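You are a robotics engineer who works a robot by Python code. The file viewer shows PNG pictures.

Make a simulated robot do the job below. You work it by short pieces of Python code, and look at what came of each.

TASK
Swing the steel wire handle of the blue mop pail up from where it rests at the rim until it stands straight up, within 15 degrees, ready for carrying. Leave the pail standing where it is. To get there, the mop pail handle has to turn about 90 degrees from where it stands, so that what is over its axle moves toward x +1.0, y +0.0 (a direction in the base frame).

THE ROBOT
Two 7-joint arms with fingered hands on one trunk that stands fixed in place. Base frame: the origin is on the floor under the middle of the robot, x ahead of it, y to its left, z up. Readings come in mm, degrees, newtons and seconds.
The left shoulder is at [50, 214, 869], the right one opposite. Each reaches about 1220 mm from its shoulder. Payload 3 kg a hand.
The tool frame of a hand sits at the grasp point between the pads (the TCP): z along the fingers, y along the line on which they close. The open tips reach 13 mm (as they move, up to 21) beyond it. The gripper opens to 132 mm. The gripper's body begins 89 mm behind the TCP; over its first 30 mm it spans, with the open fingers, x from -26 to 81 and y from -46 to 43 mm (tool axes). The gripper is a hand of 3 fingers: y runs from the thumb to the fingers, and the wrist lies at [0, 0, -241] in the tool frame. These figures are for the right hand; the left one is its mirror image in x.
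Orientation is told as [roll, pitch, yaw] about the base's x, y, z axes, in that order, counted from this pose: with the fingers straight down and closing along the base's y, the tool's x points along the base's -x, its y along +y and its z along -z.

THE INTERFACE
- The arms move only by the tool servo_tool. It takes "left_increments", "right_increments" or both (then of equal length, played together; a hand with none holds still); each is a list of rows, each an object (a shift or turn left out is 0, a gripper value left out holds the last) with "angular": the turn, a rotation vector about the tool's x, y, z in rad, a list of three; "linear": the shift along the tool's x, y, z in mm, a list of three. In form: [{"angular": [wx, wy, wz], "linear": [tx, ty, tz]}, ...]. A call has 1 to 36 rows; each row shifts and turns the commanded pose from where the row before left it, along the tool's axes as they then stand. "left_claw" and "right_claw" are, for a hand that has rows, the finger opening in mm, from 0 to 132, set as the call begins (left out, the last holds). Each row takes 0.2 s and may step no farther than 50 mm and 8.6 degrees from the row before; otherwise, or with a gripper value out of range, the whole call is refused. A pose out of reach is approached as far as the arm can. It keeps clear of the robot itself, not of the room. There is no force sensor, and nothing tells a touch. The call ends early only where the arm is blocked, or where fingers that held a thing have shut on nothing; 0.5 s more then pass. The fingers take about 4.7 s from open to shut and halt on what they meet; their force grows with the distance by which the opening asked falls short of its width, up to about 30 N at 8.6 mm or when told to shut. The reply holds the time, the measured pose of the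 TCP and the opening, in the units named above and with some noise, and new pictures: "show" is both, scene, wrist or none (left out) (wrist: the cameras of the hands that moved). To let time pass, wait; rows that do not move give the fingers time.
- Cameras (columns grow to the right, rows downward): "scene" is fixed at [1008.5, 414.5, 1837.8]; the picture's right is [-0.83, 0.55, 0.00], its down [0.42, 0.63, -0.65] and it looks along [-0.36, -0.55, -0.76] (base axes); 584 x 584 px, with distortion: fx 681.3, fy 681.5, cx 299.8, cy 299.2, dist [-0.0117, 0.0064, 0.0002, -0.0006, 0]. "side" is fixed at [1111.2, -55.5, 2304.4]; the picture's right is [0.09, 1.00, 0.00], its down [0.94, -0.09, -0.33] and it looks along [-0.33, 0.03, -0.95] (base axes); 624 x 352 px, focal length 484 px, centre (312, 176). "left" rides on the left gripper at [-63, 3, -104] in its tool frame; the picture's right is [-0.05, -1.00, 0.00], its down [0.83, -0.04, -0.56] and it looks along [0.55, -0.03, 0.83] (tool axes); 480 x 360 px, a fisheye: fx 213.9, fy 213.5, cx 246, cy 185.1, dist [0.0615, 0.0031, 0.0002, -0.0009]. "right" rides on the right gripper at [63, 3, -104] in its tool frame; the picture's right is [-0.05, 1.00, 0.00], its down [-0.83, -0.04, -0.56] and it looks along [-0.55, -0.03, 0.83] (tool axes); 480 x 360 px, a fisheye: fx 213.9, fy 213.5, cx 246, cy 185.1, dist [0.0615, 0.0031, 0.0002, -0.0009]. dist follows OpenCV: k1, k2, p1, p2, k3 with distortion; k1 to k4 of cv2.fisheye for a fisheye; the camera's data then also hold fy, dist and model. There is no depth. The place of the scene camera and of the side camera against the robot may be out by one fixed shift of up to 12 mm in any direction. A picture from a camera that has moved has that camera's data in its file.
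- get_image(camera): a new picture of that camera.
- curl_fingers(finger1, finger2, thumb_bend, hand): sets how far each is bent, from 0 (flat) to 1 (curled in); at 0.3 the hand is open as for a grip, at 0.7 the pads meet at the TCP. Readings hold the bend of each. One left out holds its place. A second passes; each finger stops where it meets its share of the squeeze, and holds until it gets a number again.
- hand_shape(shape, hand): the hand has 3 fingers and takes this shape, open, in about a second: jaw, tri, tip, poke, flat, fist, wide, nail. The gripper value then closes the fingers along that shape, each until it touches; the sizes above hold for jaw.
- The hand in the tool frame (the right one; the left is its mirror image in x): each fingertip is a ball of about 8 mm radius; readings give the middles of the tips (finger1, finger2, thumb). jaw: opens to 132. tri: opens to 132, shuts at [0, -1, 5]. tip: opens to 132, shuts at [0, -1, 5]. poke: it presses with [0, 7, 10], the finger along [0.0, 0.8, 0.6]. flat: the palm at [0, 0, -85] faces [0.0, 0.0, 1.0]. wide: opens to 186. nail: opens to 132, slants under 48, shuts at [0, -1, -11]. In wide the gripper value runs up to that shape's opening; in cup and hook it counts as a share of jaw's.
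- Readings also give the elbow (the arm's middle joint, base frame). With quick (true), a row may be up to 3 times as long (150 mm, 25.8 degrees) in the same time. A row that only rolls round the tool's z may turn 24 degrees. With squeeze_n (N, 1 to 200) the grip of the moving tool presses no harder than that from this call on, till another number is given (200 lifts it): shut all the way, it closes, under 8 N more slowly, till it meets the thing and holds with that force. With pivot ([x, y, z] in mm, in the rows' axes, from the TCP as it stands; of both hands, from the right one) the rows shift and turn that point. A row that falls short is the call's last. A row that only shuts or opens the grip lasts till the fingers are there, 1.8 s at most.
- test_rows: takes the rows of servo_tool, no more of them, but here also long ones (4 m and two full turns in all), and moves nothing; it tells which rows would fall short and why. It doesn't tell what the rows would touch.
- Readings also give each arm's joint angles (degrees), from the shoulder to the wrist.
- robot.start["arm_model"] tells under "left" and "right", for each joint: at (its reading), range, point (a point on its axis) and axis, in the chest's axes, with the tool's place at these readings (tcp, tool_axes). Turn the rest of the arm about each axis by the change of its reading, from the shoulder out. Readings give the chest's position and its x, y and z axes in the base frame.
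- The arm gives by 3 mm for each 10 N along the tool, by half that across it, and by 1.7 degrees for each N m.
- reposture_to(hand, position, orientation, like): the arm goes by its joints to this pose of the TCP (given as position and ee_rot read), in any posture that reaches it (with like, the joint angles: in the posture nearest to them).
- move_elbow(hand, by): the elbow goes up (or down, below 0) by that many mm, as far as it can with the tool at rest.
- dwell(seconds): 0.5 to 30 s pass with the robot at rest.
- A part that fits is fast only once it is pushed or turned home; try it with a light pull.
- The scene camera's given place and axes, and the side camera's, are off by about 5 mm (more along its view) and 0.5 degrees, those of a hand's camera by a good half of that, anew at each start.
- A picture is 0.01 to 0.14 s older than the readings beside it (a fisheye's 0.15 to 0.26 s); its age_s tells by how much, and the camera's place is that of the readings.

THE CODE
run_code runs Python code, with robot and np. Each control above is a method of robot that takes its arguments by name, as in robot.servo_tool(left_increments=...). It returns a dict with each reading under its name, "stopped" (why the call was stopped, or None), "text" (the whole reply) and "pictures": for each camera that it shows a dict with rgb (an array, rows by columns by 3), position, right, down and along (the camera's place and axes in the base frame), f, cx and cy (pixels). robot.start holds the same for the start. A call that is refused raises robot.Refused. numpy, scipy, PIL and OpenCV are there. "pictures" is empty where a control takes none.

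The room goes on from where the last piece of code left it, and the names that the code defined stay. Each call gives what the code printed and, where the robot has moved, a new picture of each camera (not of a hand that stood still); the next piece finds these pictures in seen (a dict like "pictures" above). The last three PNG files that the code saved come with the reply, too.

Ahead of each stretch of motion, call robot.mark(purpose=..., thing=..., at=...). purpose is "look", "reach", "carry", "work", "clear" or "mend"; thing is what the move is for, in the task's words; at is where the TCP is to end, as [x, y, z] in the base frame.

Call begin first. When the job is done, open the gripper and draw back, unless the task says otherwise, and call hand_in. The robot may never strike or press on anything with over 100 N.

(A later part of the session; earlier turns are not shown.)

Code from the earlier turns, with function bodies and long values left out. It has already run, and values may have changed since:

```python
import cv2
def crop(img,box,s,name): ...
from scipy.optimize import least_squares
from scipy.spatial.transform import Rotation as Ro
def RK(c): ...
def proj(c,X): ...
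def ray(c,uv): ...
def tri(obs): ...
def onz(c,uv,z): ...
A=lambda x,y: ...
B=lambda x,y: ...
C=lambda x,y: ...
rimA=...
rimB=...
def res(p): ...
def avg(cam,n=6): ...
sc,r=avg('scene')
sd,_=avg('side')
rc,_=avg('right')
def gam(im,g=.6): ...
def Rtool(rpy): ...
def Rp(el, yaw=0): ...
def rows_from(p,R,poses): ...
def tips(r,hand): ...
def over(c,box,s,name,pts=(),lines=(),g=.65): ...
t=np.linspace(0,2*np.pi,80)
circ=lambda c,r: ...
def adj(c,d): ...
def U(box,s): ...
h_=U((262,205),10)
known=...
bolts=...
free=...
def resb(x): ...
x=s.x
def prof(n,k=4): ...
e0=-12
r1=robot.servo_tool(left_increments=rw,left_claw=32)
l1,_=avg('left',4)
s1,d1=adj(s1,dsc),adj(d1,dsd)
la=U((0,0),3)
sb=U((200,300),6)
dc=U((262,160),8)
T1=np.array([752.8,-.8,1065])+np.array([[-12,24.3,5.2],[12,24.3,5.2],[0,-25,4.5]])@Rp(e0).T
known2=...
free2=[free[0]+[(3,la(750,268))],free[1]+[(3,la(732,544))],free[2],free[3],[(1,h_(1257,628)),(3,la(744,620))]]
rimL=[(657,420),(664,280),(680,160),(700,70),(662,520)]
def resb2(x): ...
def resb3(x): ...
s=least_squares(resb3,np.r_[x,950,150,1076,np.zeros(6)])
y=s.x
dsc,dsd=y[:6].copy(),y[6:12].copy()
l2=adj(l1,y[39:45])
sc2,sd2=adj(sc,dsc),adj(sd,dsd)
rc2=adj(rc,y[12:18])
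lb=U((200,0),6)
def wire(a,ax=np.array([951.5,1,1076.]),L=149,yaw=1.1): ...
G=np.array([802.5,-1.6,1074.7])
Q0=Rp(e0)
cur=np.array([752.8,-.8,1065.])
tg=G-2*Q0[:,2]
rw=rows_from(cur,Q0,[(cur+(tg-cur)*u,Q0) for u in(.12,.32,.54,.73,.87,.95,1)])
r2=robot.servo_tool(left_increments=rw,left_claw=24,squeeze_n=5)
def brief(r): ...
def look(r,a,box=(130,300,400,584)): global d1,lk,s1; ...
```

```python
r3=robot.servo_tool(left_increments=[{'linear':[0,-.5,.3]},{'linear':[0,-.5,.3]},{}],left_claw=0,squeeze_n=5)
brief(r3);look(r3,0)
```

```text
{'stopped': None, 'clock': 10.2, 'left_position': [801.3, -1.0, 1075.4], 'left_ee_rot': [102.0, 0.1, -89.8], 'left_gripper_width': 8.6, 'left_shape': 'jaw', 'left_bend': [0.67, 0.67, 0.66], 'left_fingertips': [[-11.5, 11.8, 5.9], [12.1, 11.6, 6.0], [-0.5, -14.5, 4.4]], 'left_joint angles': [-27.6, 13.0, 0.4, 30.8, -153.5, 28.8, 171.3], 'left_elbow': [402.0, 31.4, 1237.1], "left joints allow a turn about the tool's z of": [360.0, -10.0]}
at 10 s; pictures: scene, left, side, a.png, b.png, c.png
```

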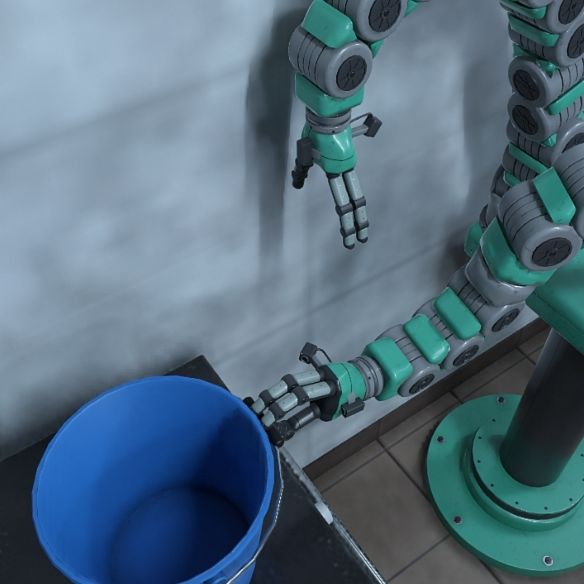

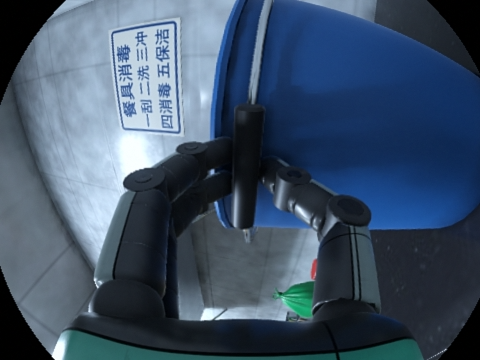

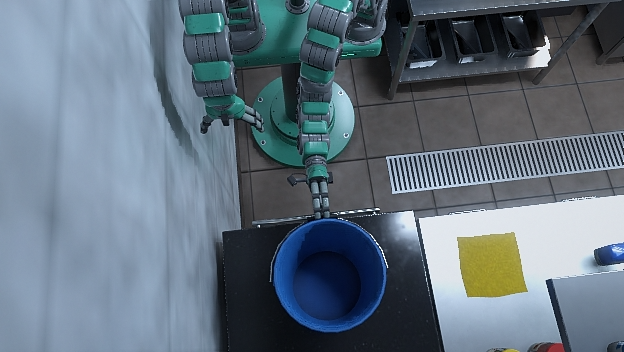

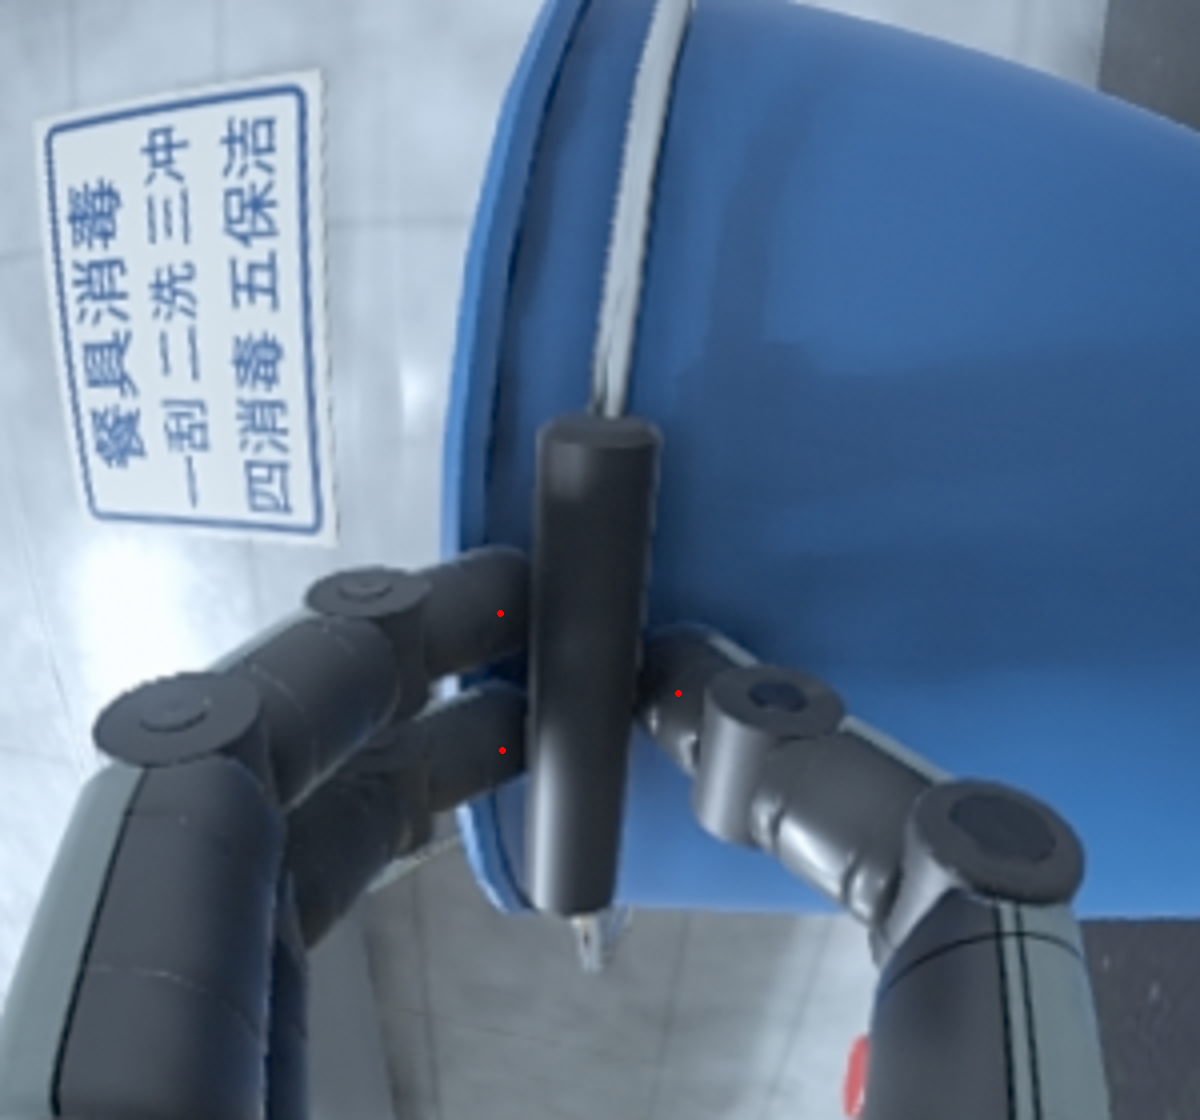

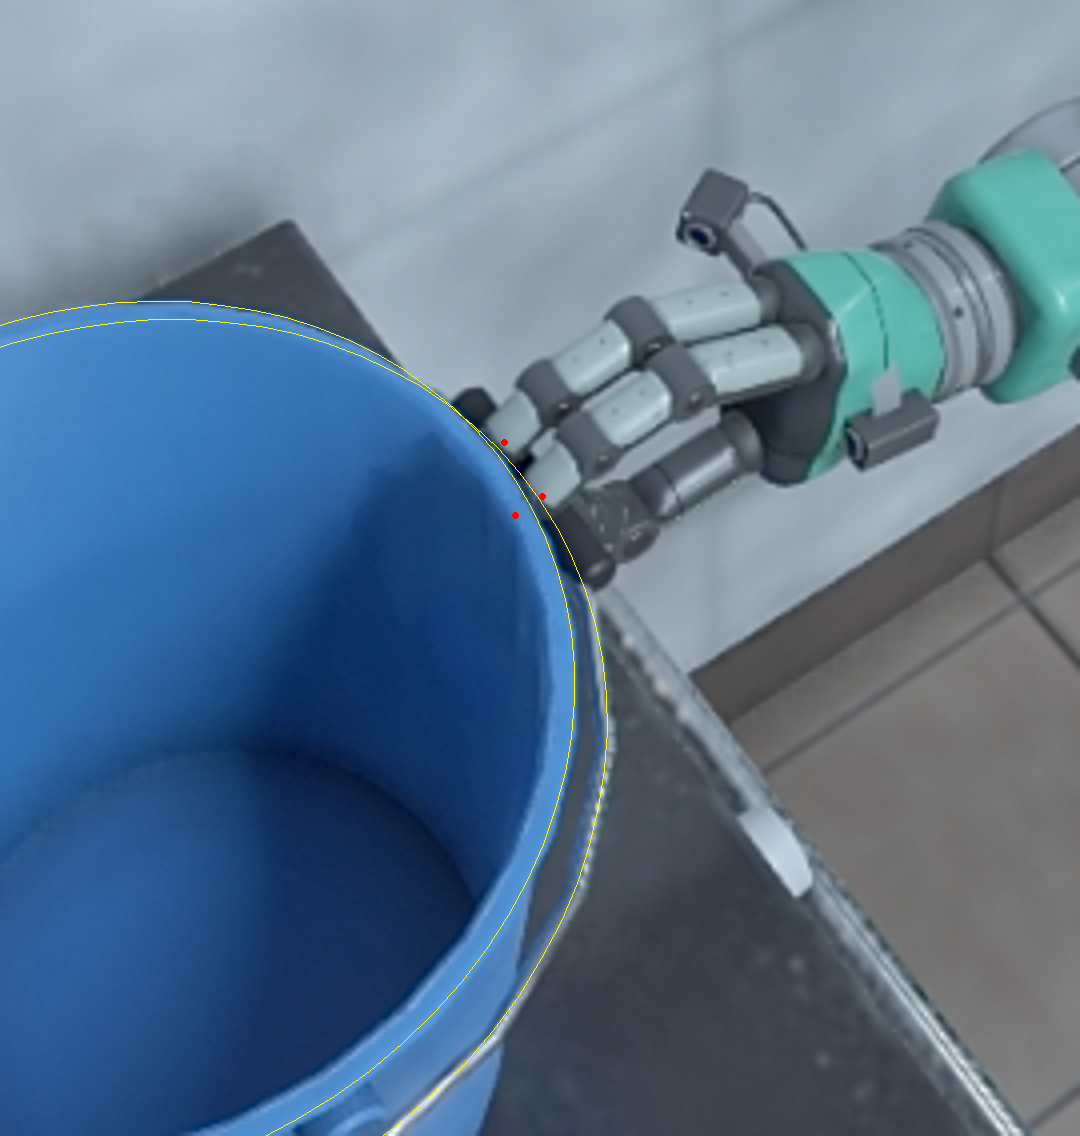

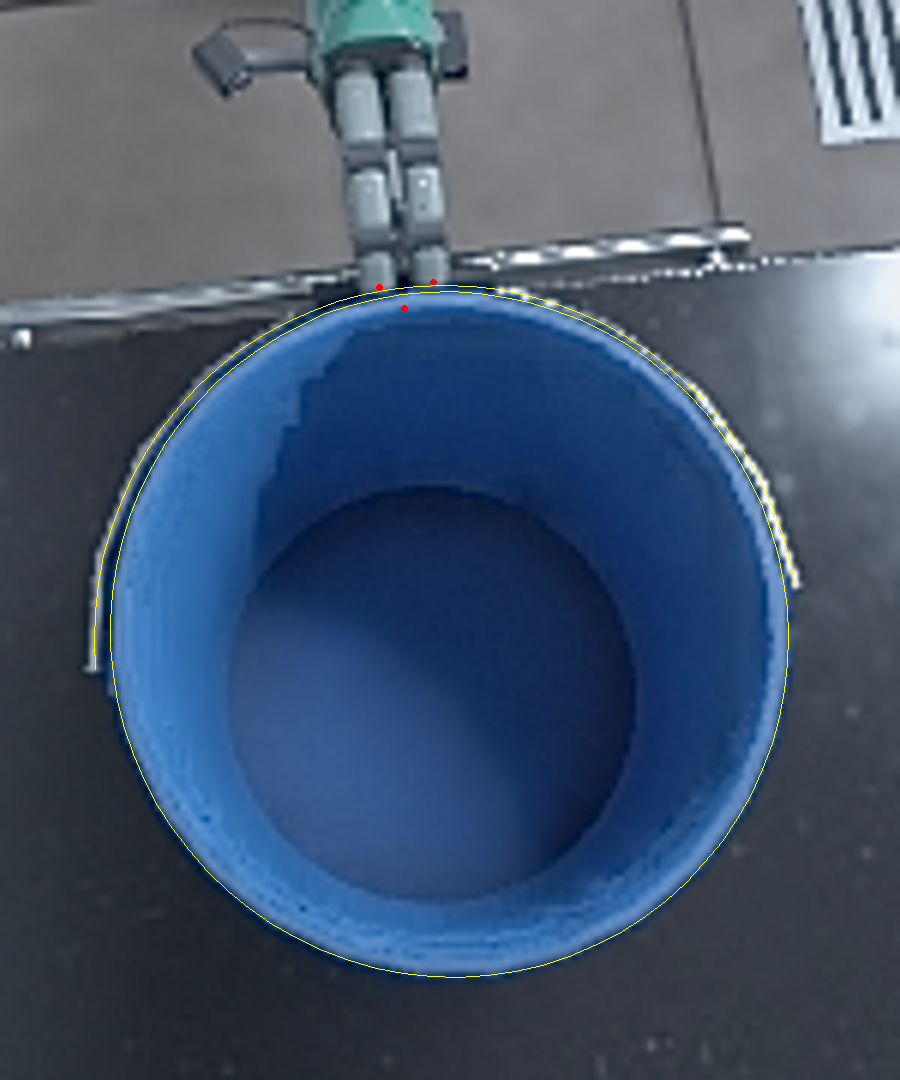

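```python
def totool(c,r):
    Rr=Rtool(r['left_ee_rot']);c=dict(c);c['position']=Rr.T@(np.array(c['position'])-r['left_position'])
    for k in('right','down','along'): c[k]=Rr.T@np.array(c[k])
    return c
print(totool(l1,r1)['position'],totool(l2,r1)['position'],totool(lk,r3)['position'],totool(lk,r3)['along'],totool(l2,r1)['along'])
ct=totool(l2,r1);ct['position']=Q0.T@(l2['position']-cur);print(ct['position'])
la4=U((100,0),4)
def inhand(n,f,ln=78.):
    o,a=ray(ct,n);_,b=ray(ct,f)
    dz=ln/(b[0]/b[2]-a[0]/a[2]);return o+a*dz/a[2],o+b*dz/b[2]
print('pre',inhand(la(750,268),la(732,544)))
print('in',inhand(la4(605,428),la4(578,887)))
print('shut',inhand(la4(598,432),la4(569,899)))
def wid(p,q):
    a=ray(ct,p)[1];b=ray(ct,q)[1];return abs(np.arctan2(a[1],a[2])-np.arctan2(b[1],b[2]))
w1,w2,w3=wid(la(711,420),la(768,420)),wid(la4(541,620),la4(650,620)),wid(la4(531,600),la4(646,600));print(w1,w2,w3,15.2/w1,15.2/w2,15.2/w3)
print(proj(ct,r2['left_fingertips'])*4-[398,-2])
```

```text
[ -61.48    4.17 -104.22] [ -62.23    2.45 -107.11] [ -63.28    2.76 -104.33] [ 0.55 -0.03  0.83] [ 0.56 -0.03  0.83]
[ -63.15    2.87 -107.73]
pre (array([-40.49,  -1.36,  49.49]), array([37.51, -0.85, 49.49]))
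in (array([-38.59,  -1.2 ,   0.54]), array([39.41, -1.58,  0.54]))
shut (array([-38.78,  -0.26,  -2.72]), array([39.22, -0.05, -2.72]))
0.09433149194607315 0.1400945541721616 0.14605982909729906 161.1338873839655 108.4981503372414 104.06694362126348
[[450.22 590.55]
 [448.49 732.6 ]
 [719.84 684.2 ]]
at 10 s; pictures: none, as the robot has not moved
```

```python
ax=np.array([951,1.5,1075.]);L=149.5;e1=33
def pose(a,dz,dy=-.8):
    Q=Rp(e0+(e1-e0)*a/90);ar=np.radians(a)
    g=ax+L*np.array([-np.cos(ar),-np.cos(ar)*.018,np.sin(ar)])
    return g-Q@np.array([0,dy,dz]),Q
cur2=np.array([800.8,-1,1075.]);print(pose(0,.5)[0])
seg=[pose(a,dz) for a,dz in((0.3,1.2),(1.5,2.5),(3.5,3.5),(6.5,4),(10,4),(13,4),(15,4))]
rest=[pose(a,4) for a in range(20,91,5)]
print(robot.test_rows(left_increments=rows_from(cur2,Q0,seg+rest))['text'])
robot.mark(purpose='work',thing='mop pail handle',at=rest[-1][0].round().tolist())
r4=robot.servo_tool(left_increments=rows_from(cur2,Q0,seg),left_claw=14)
cmd=seg[-1];print(cmd[0]);brief(r4);look(r4,15)
```

```text
[ 800.84   -1.19 1075.68]
every row is in reach
left fingertips at the last pose, as now bent (base frame): [[960.0, -12.0, 1234.0], [960.0, 12.0, 1234.0], [944.0, 0.0, 1212.0]]
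[ 802.54   -1.1  1114.18]
{'stopped': None, 'clock': 12.0, 'left_position': [803.2, -0.4, 1113.3], 'left_ee_rot': [94.3, 0.0, -90.0], 'left_gripper_width': 13.8, 'left_shape': 'jaw', 'left_bend': [0.66, 0.66, 0.64], 'left_fingertips': [[-12.1, 15.4, 5.9], [11.8, 15.1, 6.5], [-0.3, -17.4, 4.0]], 'left_joint angles': [-26.9, 10.3, -0.2, 30.1, -150.8, 22.9, 166.7], 'left_elbow': [371.7, 46.4, 1292.0], "left joints allow a turn about the tool's z of": [360.0, -20.0]}
at 12 s; pictures: scene, left, side, a.png, b.png, c.png
```

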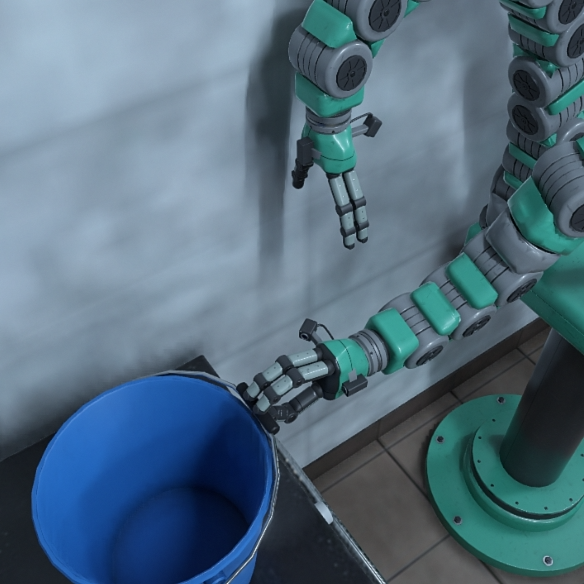

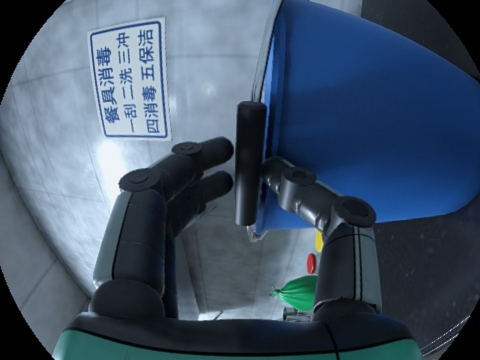

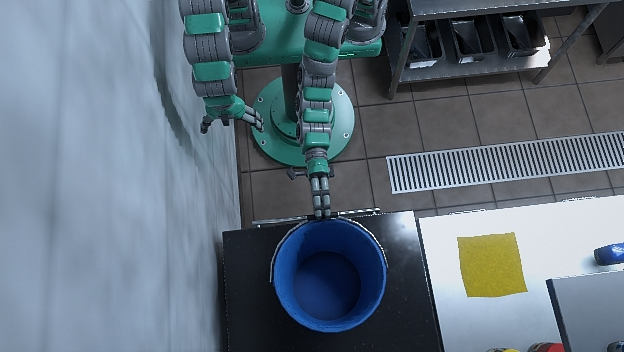

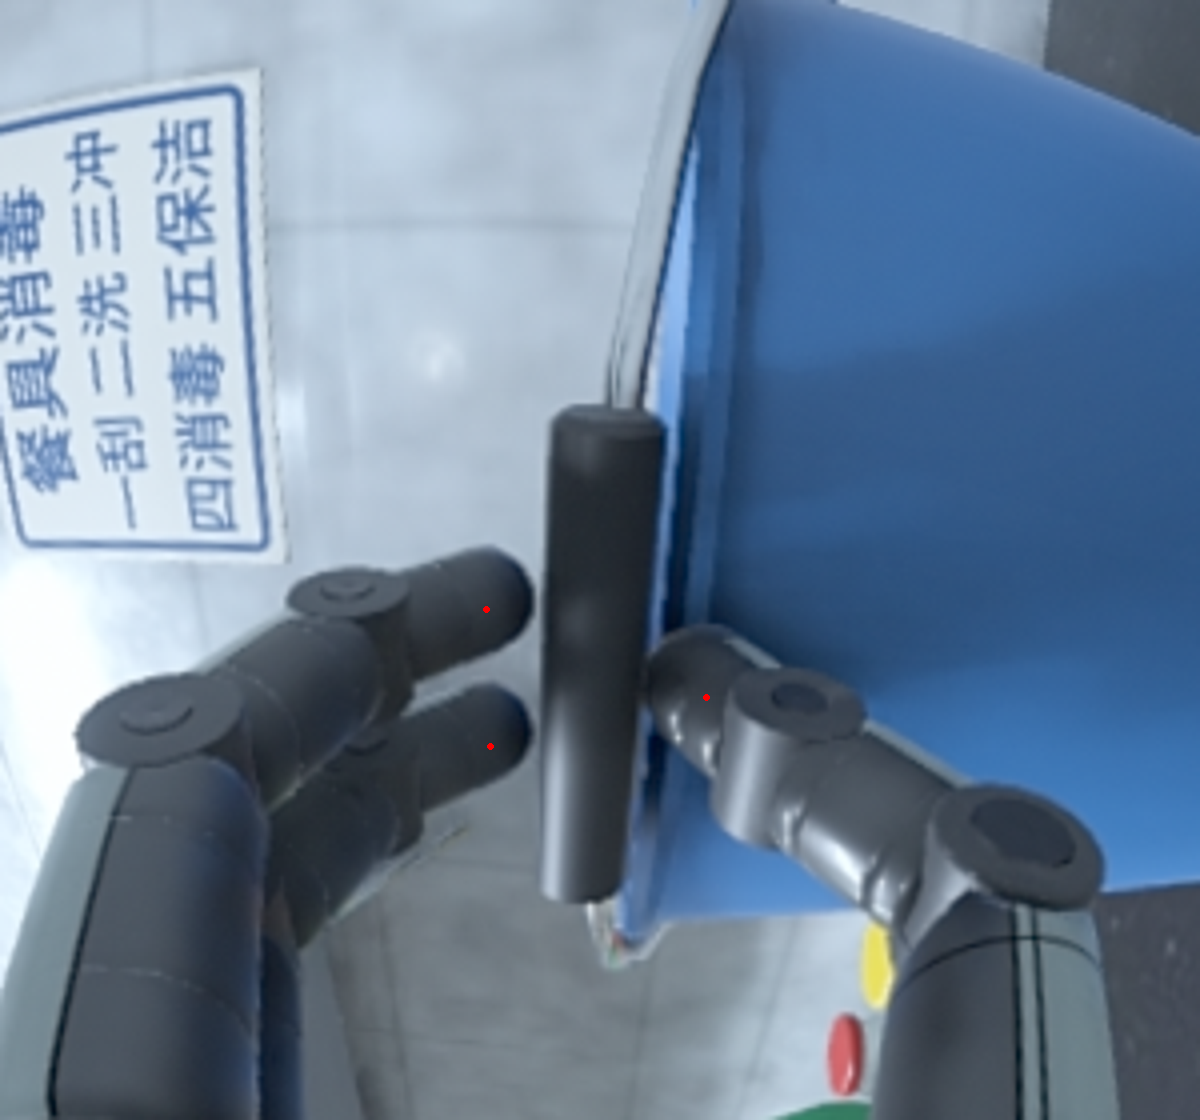

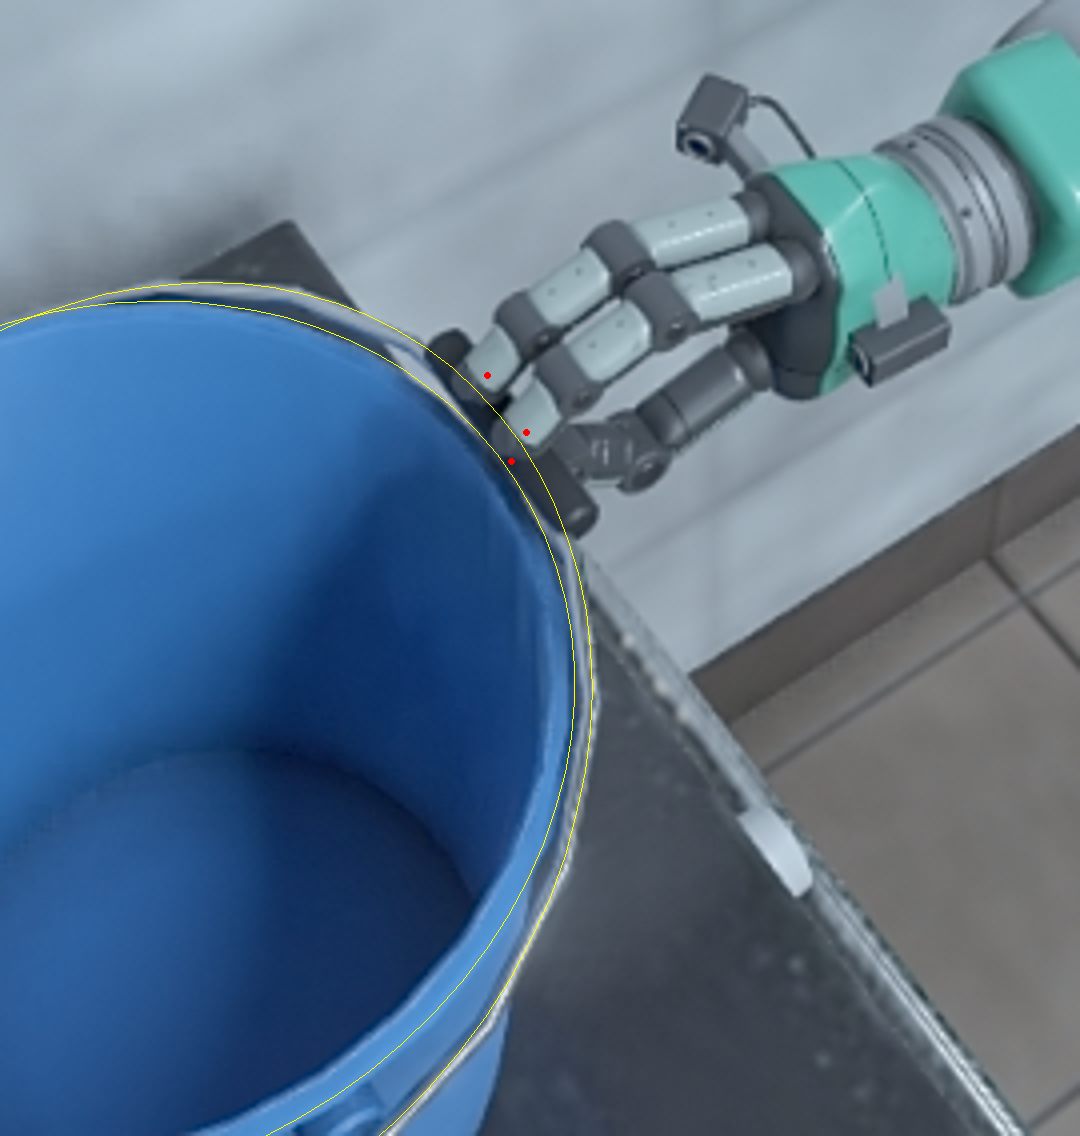

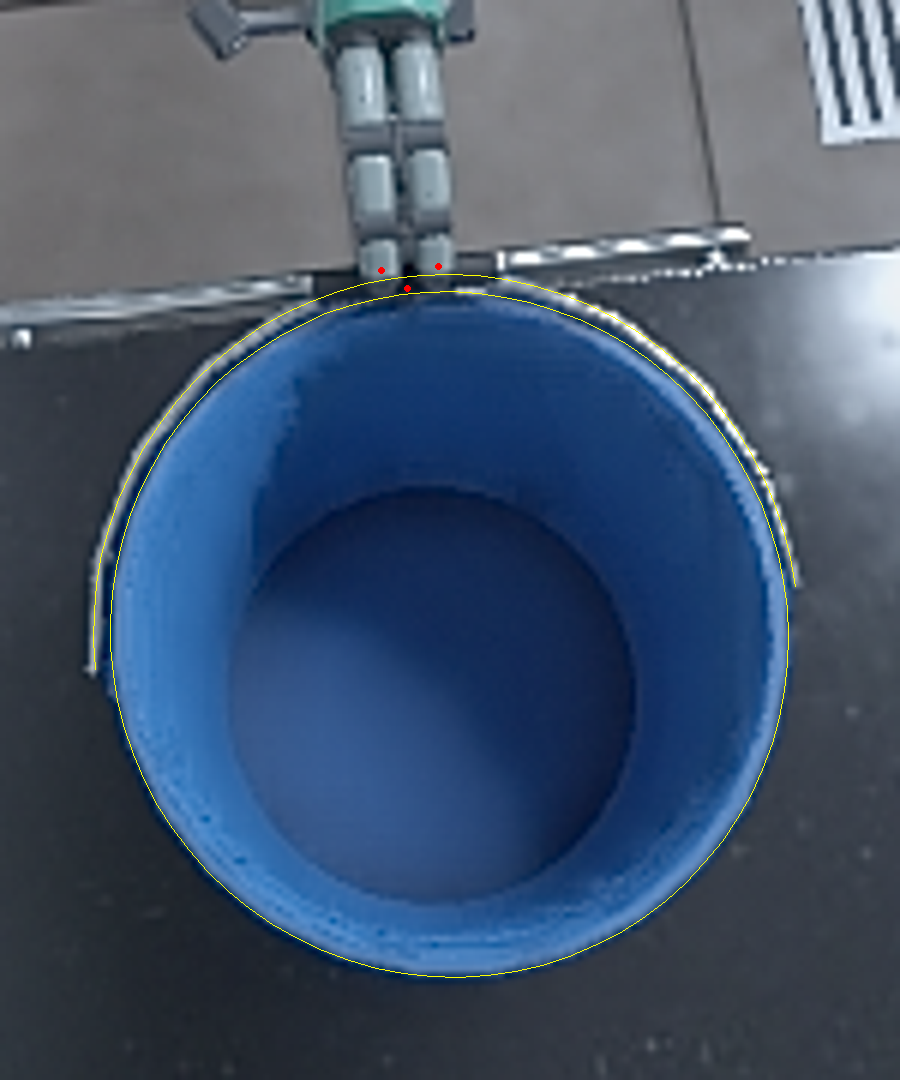

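```python
print('now',inhand(la4(608,422),la4(580,887)),15.2/wid(la4(543,620),la4(650,620)))
def shift(c,ref,box):
    f=lambda im:np.float32(im['rgb'][box[1]:box[3],box[0]:box[2],2])
    w=np.eye(2,3,dtype=np.float32);cc,w=cv2.findTransformECC(f(ref),f(c),w,cv2.MOTION_TRANSLATION);return w[:,2],round(cc,3)
def pail():
    print('scene rim',shift(s1,sc,(20,440,80,580)),'scene bottom',shift(s1,sc,(100,480,160,570)),'side rim',shift(d1,sd,(272,295,392,340)))
pail()
sb4=U((130,300),4);dc6=U((255,170),6)
lk2=dict(ct);Rr=cmd[1]
lk2['position']=(cmd[0]+np.array(r4['left_position']))/2+Rr@ct['position']
for k in('right','down','along'): lk2[k]=Rr@ct[k]
print(tri([(s1,sb4(579,520)),(lk2,la4(580,887))]),tri([(s1,sb4(448,345)),(lk2,la4(608,422))]))
over(s1,(220,360,300,450),12,'a.png',tips(r4,'left'))
```

```text
now (array([-39.63,  -1.49,  -0.54]), array([38.37, -1.88, -0.54])) 110.53285694244953
scene rim (array([-0.01, -0.04], dtype=float32), 0.999) scene bottom (array([-0.09,  0.06], dtype=float32), 0.998) side rim (array([-0.08, -0.09], dtype=float32), 0.998)
(array([ 805.4,   38.2, 1112.2]), [1.6, 1.6]) (array([ 807.7,  -39.2, 1112.4]), [0.0, 0.0])
at 12 s; pictures: a.png
```

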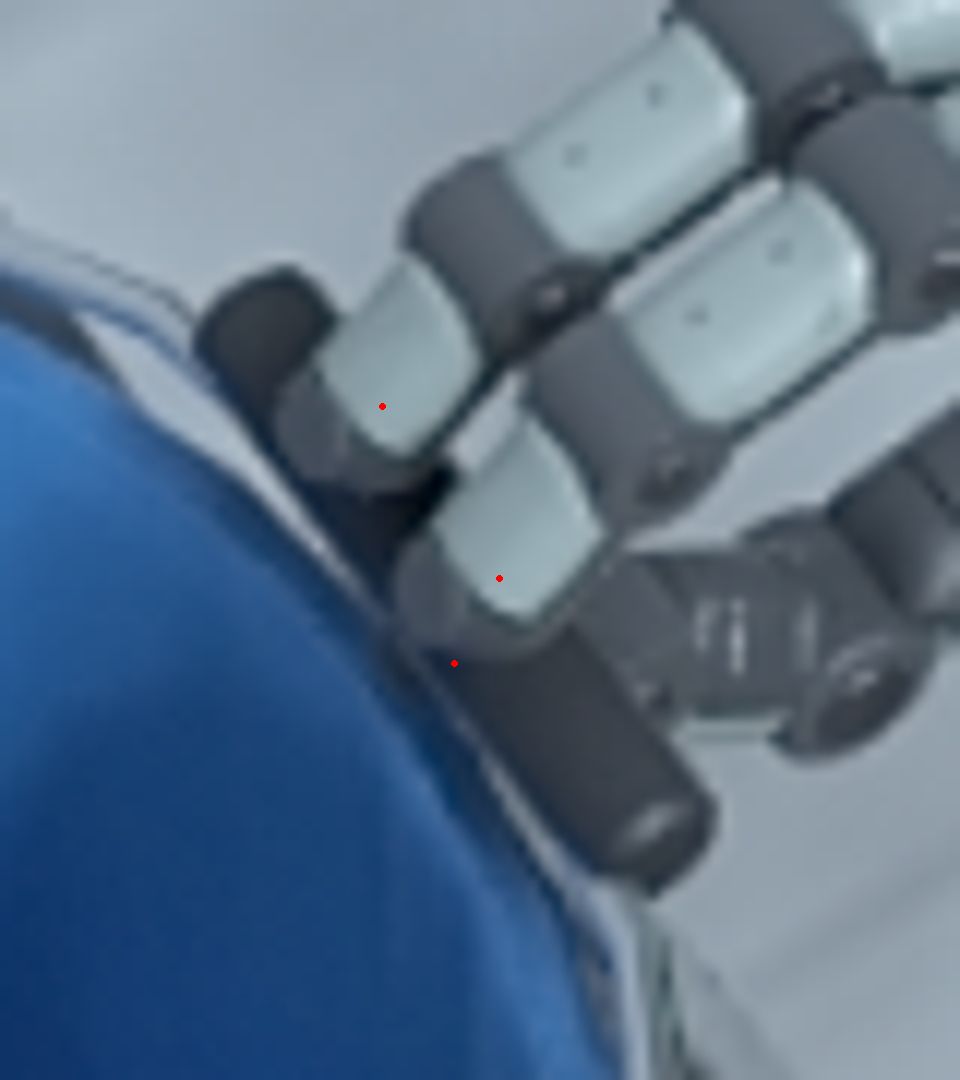

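```python
def cyl(n,f,r=7.5):
    n,f=np.array(n,float),np.array(f,float);c=np.c_[0*t,r*np.cos(t),r*np.sin(t)]
    return [n+c,f+c,np.linspace(n,f,12)+[0,r,0],np.linspace(n,f,12)-[0,r,0]]
def ov(img,n,f,name,box=(205,80,295,240),T=[]):
    c=dict(ct);c['rgb']=img['rgb'];over(c,box,8,name,T,cyl(n,f),g=.5)
ov(l1,[-40.5,-1.4,49.5],[37.5,-.85,49.5],'a.png',T=r1['left_fingertips'])
ov(lk,[-39.6,-1.5,-.5],[38.4,-1.9,-.5],'b.png',T=r4['left_fingertips']);l4=lk
```

```text
at 12 s; pictures: a.png, b.png
```

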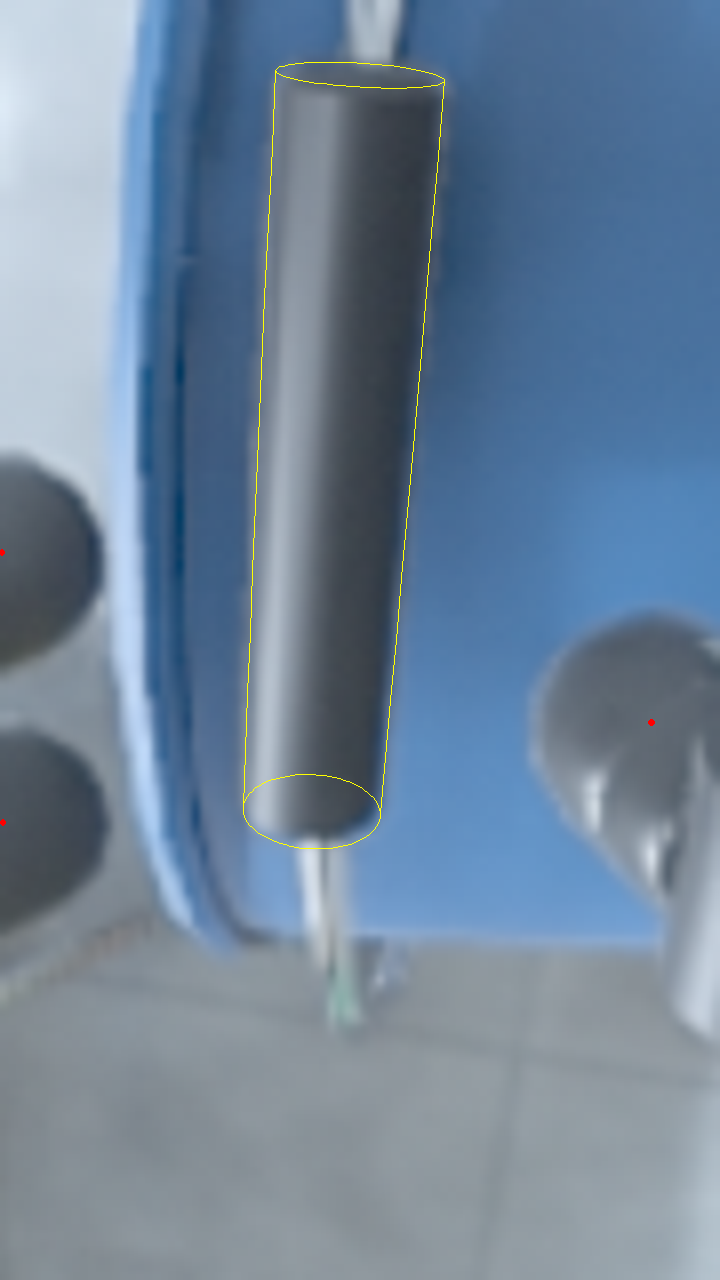

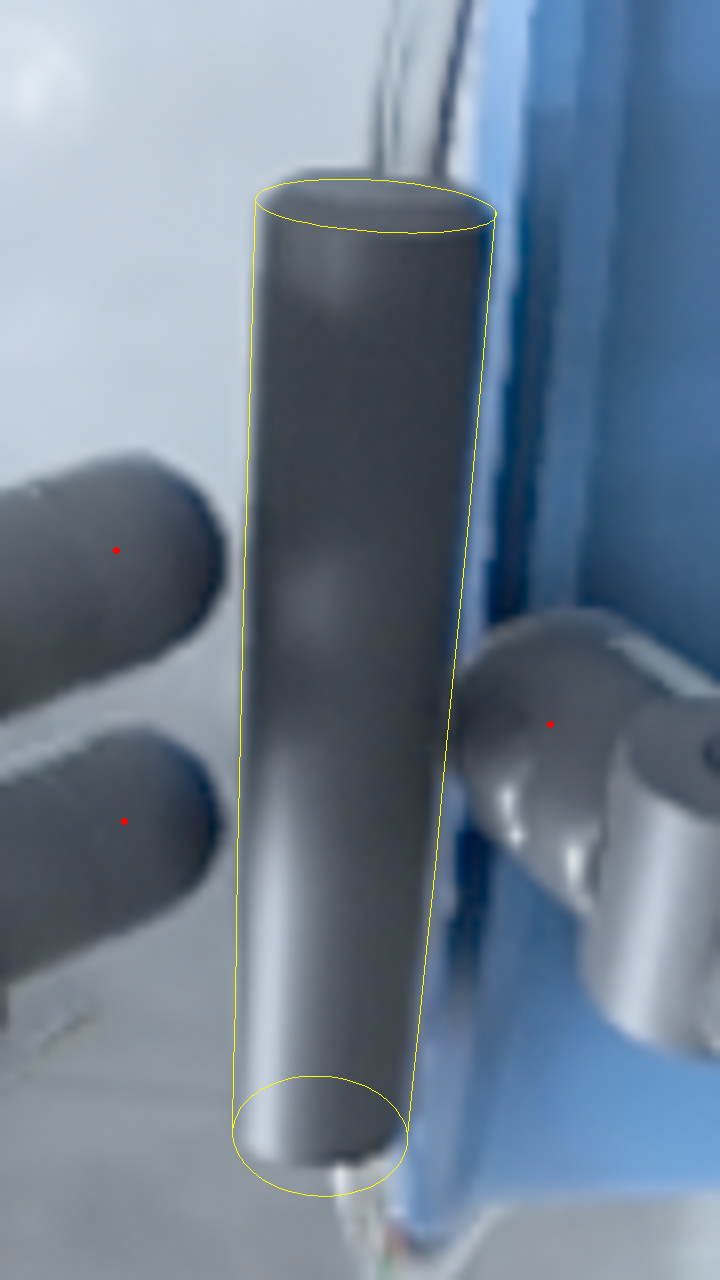

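```python
seg=[pose(a,dz) for a,dz in((16,4.6),(18,5),(21,5.2),(25,5.4),(29.5,5.5),(34,5.6),(38.5,5.7),(43,5.8),(47.5,5.9),(51.5,6),(54.5,6),(56,6))]
r5=robot.servo_tool(left_increments=rows_from(*cmd,seg),left_claw=0,squeeze_n=4)
cmd=seg[-1];print(cmd[0]);brief(r5);look(r5,56,(60,200,360,584));pail()
ov(lk,[-39.6,-1.5,-.5],[38.4,-1.9,-.5],'a.png',T=r5['left_fingertips']);l5=lk
```

```text
[ 861.85   -0.   1201.36]
{'stopped': None, 'clock': 14.8, 'left_position': [861.7, -1.7, 1200.5], 'left_ee_rot': [73.7, 0.0, -89.9], 'left_gripper_width': 11.0, 'left_shape': 'jaw', 'left_bend': [0.68, 0.68, 0.64], 'left_fingertips': [[-12.6, 10.7, 5.8], [11.6, 10.1, 6.3], [-0.3, -17.4, 4.0]], 'left_joint angles': [-19.6, 9.4, -3.2, 21.0, -97.5, 6.7, 110.3], 'left_elbow': [366.5, 67.9, 1370.5], "left joints allow a turn about the tool's z of": [280.0, -90.0]}
scene rim (array([-3.41,  1.56], dtype=float32), 0.995) scene bottom (array([-1.02, -0.79], dtype=float32), 0.963) side rim (array([-0.28,  1.53], dtype=float32), 0.996)
at 15 s; pictures: scene, left, side, b.png, c.png, a.png
```

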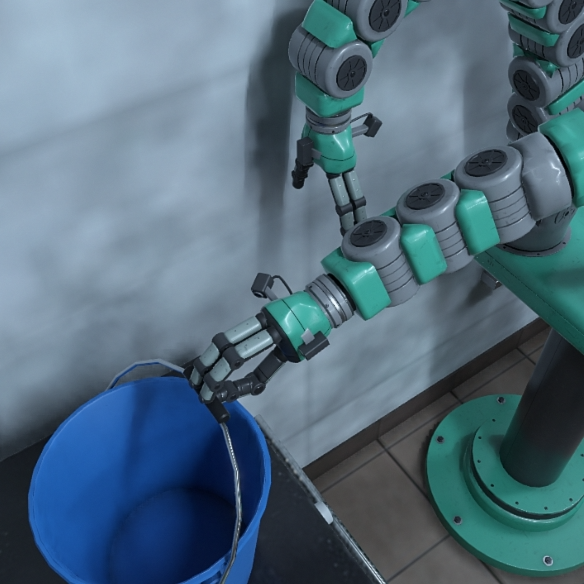

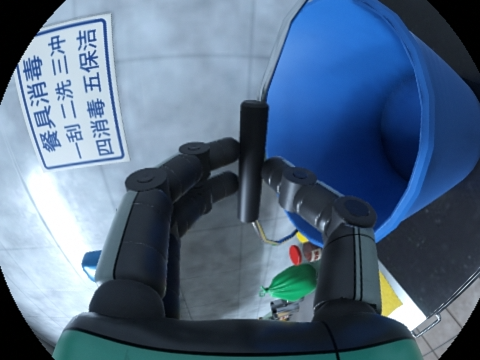

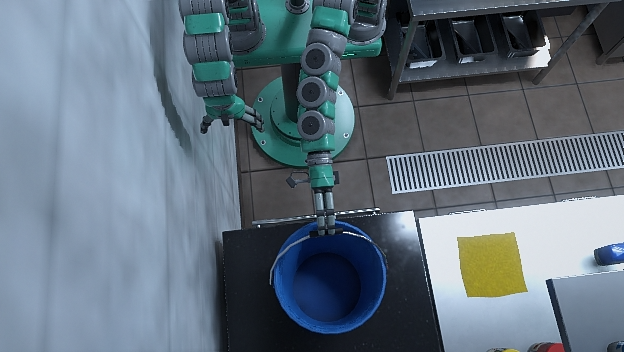

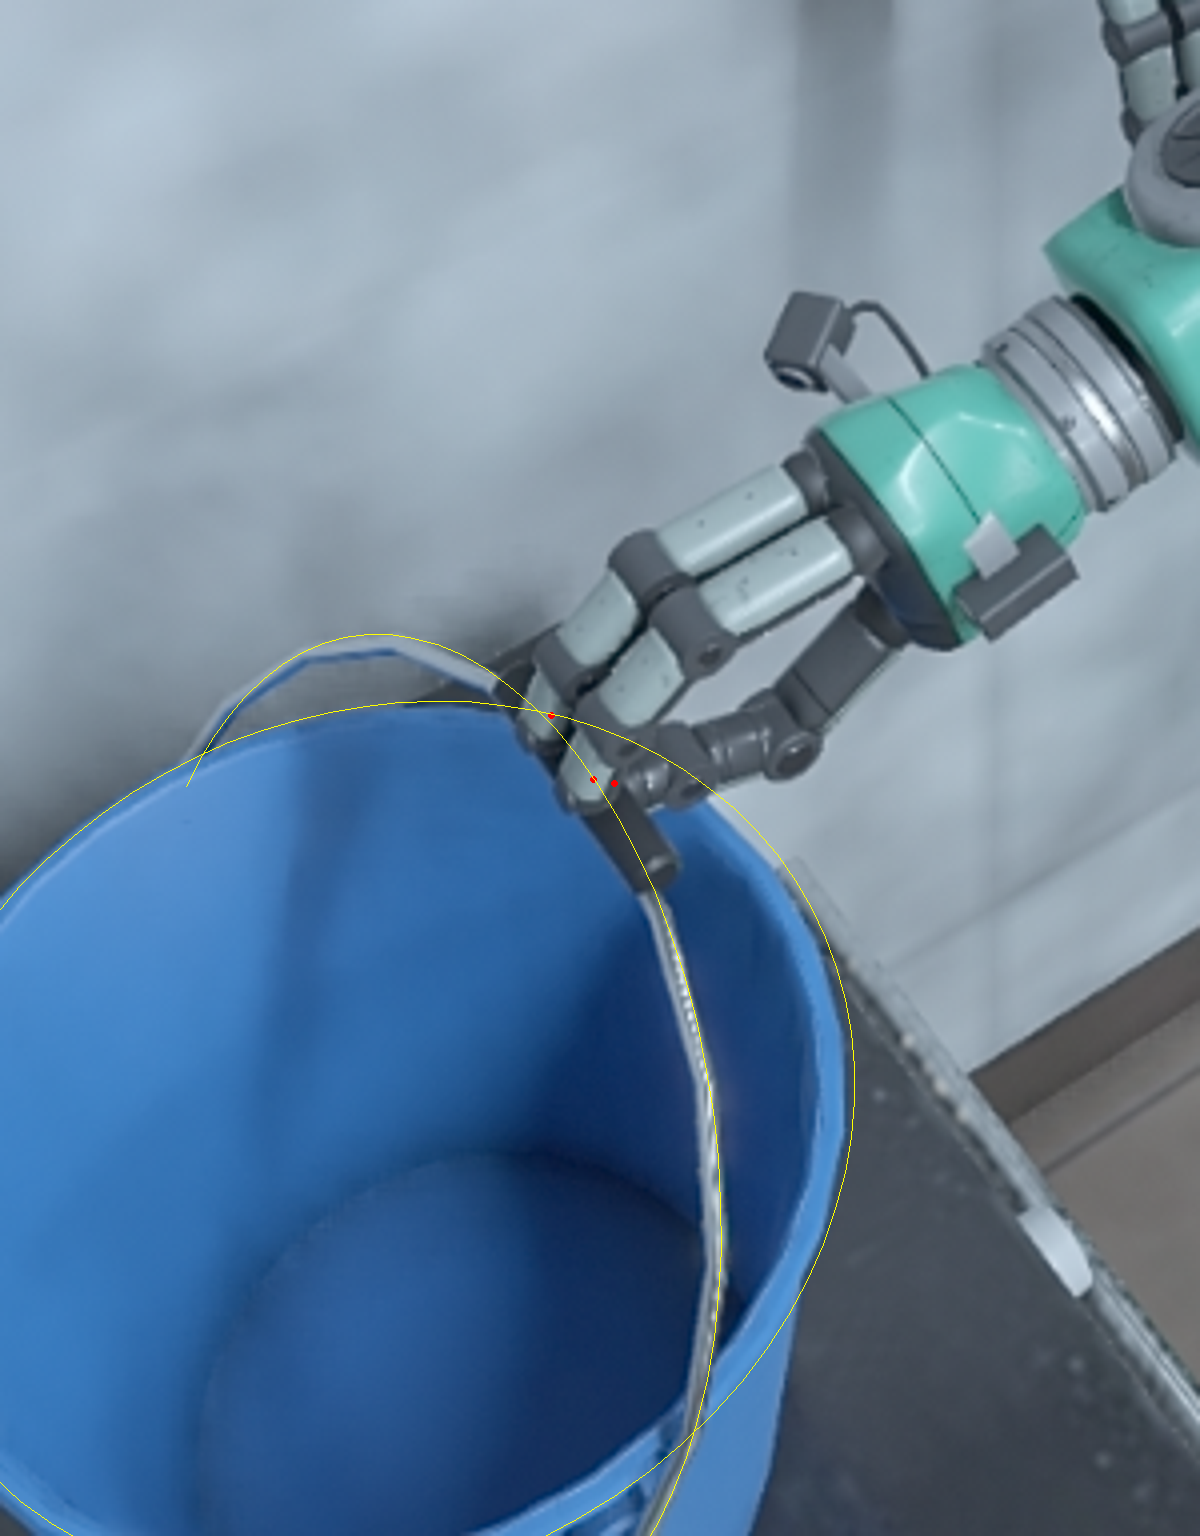

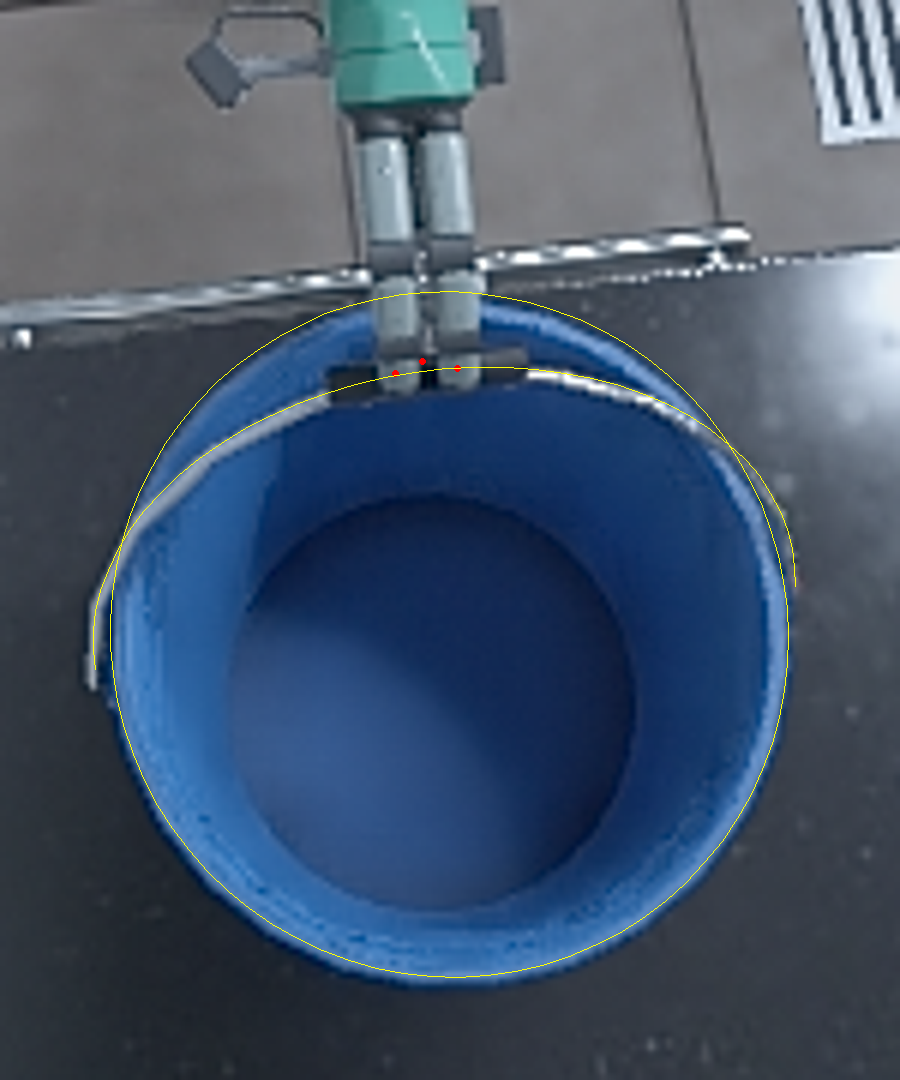

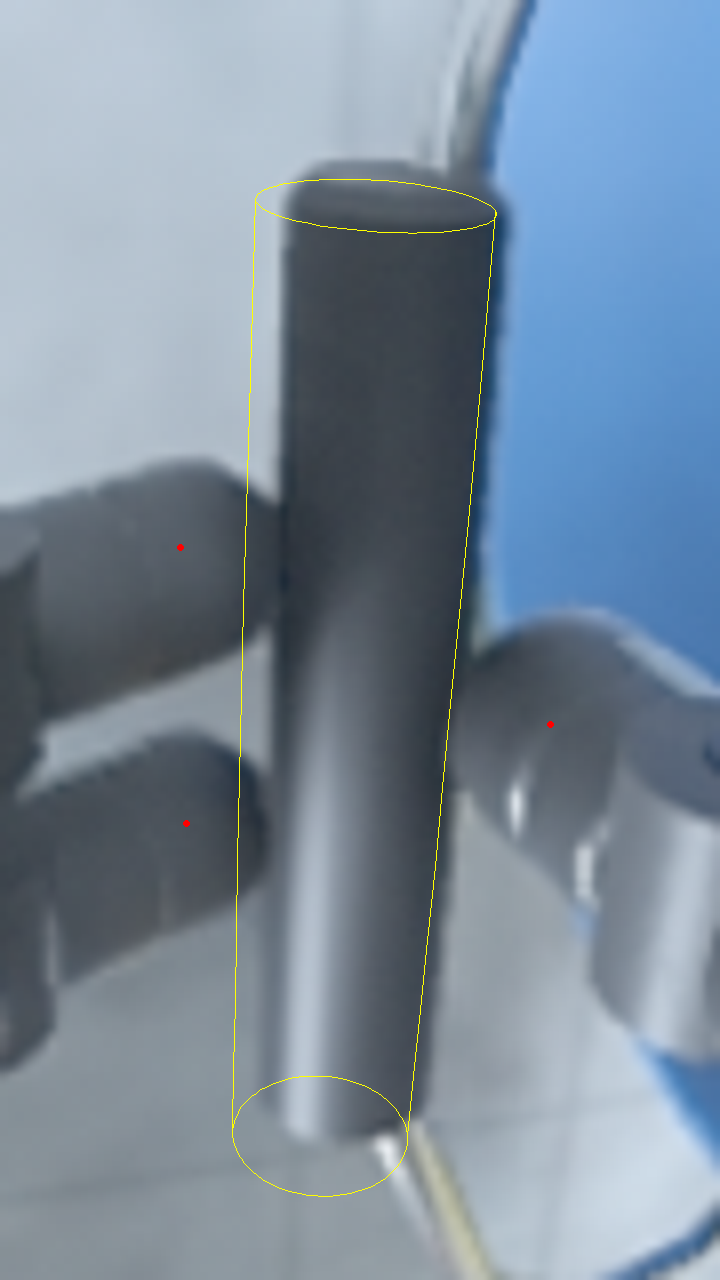

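```python
off=np.array([0,-3.3,5.7]);gnow=cmd[0]+cmd[1]@off
ax2=np.array([954,1.5,1076.5]);v=gnow-ax2;a0=np.degrees(np.arctan2(v[2],-v[0]));L0=np.hypot(v[0],v[2]);print(gnow,a0,L0)
seg=[]
for u in prof(11,3):
    a=np.radians(a0+(90-a0)*u);Q=Rp(16+17*u);Lu=L0+(149.2-L0)*u
    g=ax2+[-Lu*np.cos(a),v[1]*(1-u),Lu*np.sin(a)];seg.append((g-Q@off,Q))
tt=robot.test_rows(left_increments=rows_from(*cmd,seg))['text'];print(tt)
if tt.startswith('every'):
    robot.mark(purpose='work',thing='mop pail handle',at=seg[-1][0].round().tolist())
    r6=robot.servo_tool(left_increments=rows_from(*cmd,seg))
    cmd=seg[-1];print(cmd[0]);brief(r6);look(r6,90,(10,220,310,584));pail()
    ov(lk,[-39.6,-1.5,-.5],[38.4,-1.9,-.5],'a.png',T=r6['left_fingertips']);l6=lk
```

```text
[ 866.42   -0.   1196.62] 53.90519340229082 148.65621195200245
every row is in reach
left fingertips at the last pose, as now bent (base frame): [[962.0, -12.0, 1238.0], [962.0, 12.0, 1237.0], [945.0, 0.0, 1214.0]]
[ 951.02    1.5  1231.57]
{'stopped': None, 'clock': 17.5, 'left_position': [950.5, -1.3, 1232.9], 'left_ee_rot': [56.9, 0.0, -90.4], 'left_gripper_width': 8.0, 'left_shape': 'jaw', 'left_bend': [0.7, 0.7, 0.66], 'left_fingertips': [[-11.8, 7.2, 4.9], [12.3, 7.1, 4.7], [0.1, -13.3, 2.3]], 'left_joint angles': [-38.5, 19.8, 11.5, -0.2, -24.1, 20.9, 11.4], 'left_elbow': [480.6, 43.5, 1302.7], "left joints allow a turn about the tool's z of": [190.0, -160.0]}
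scene rim (array([-4.17,  2.8 ], dtype=float32), 0.968) scene bottom (array([-4.71,  4.15], dtype=float32), 0.986) side rim (array([0.36, 1.75], dtype=float32), 0.984)
at 19 s; pictures: scene, left, side, b.png, c.png, a.png
```

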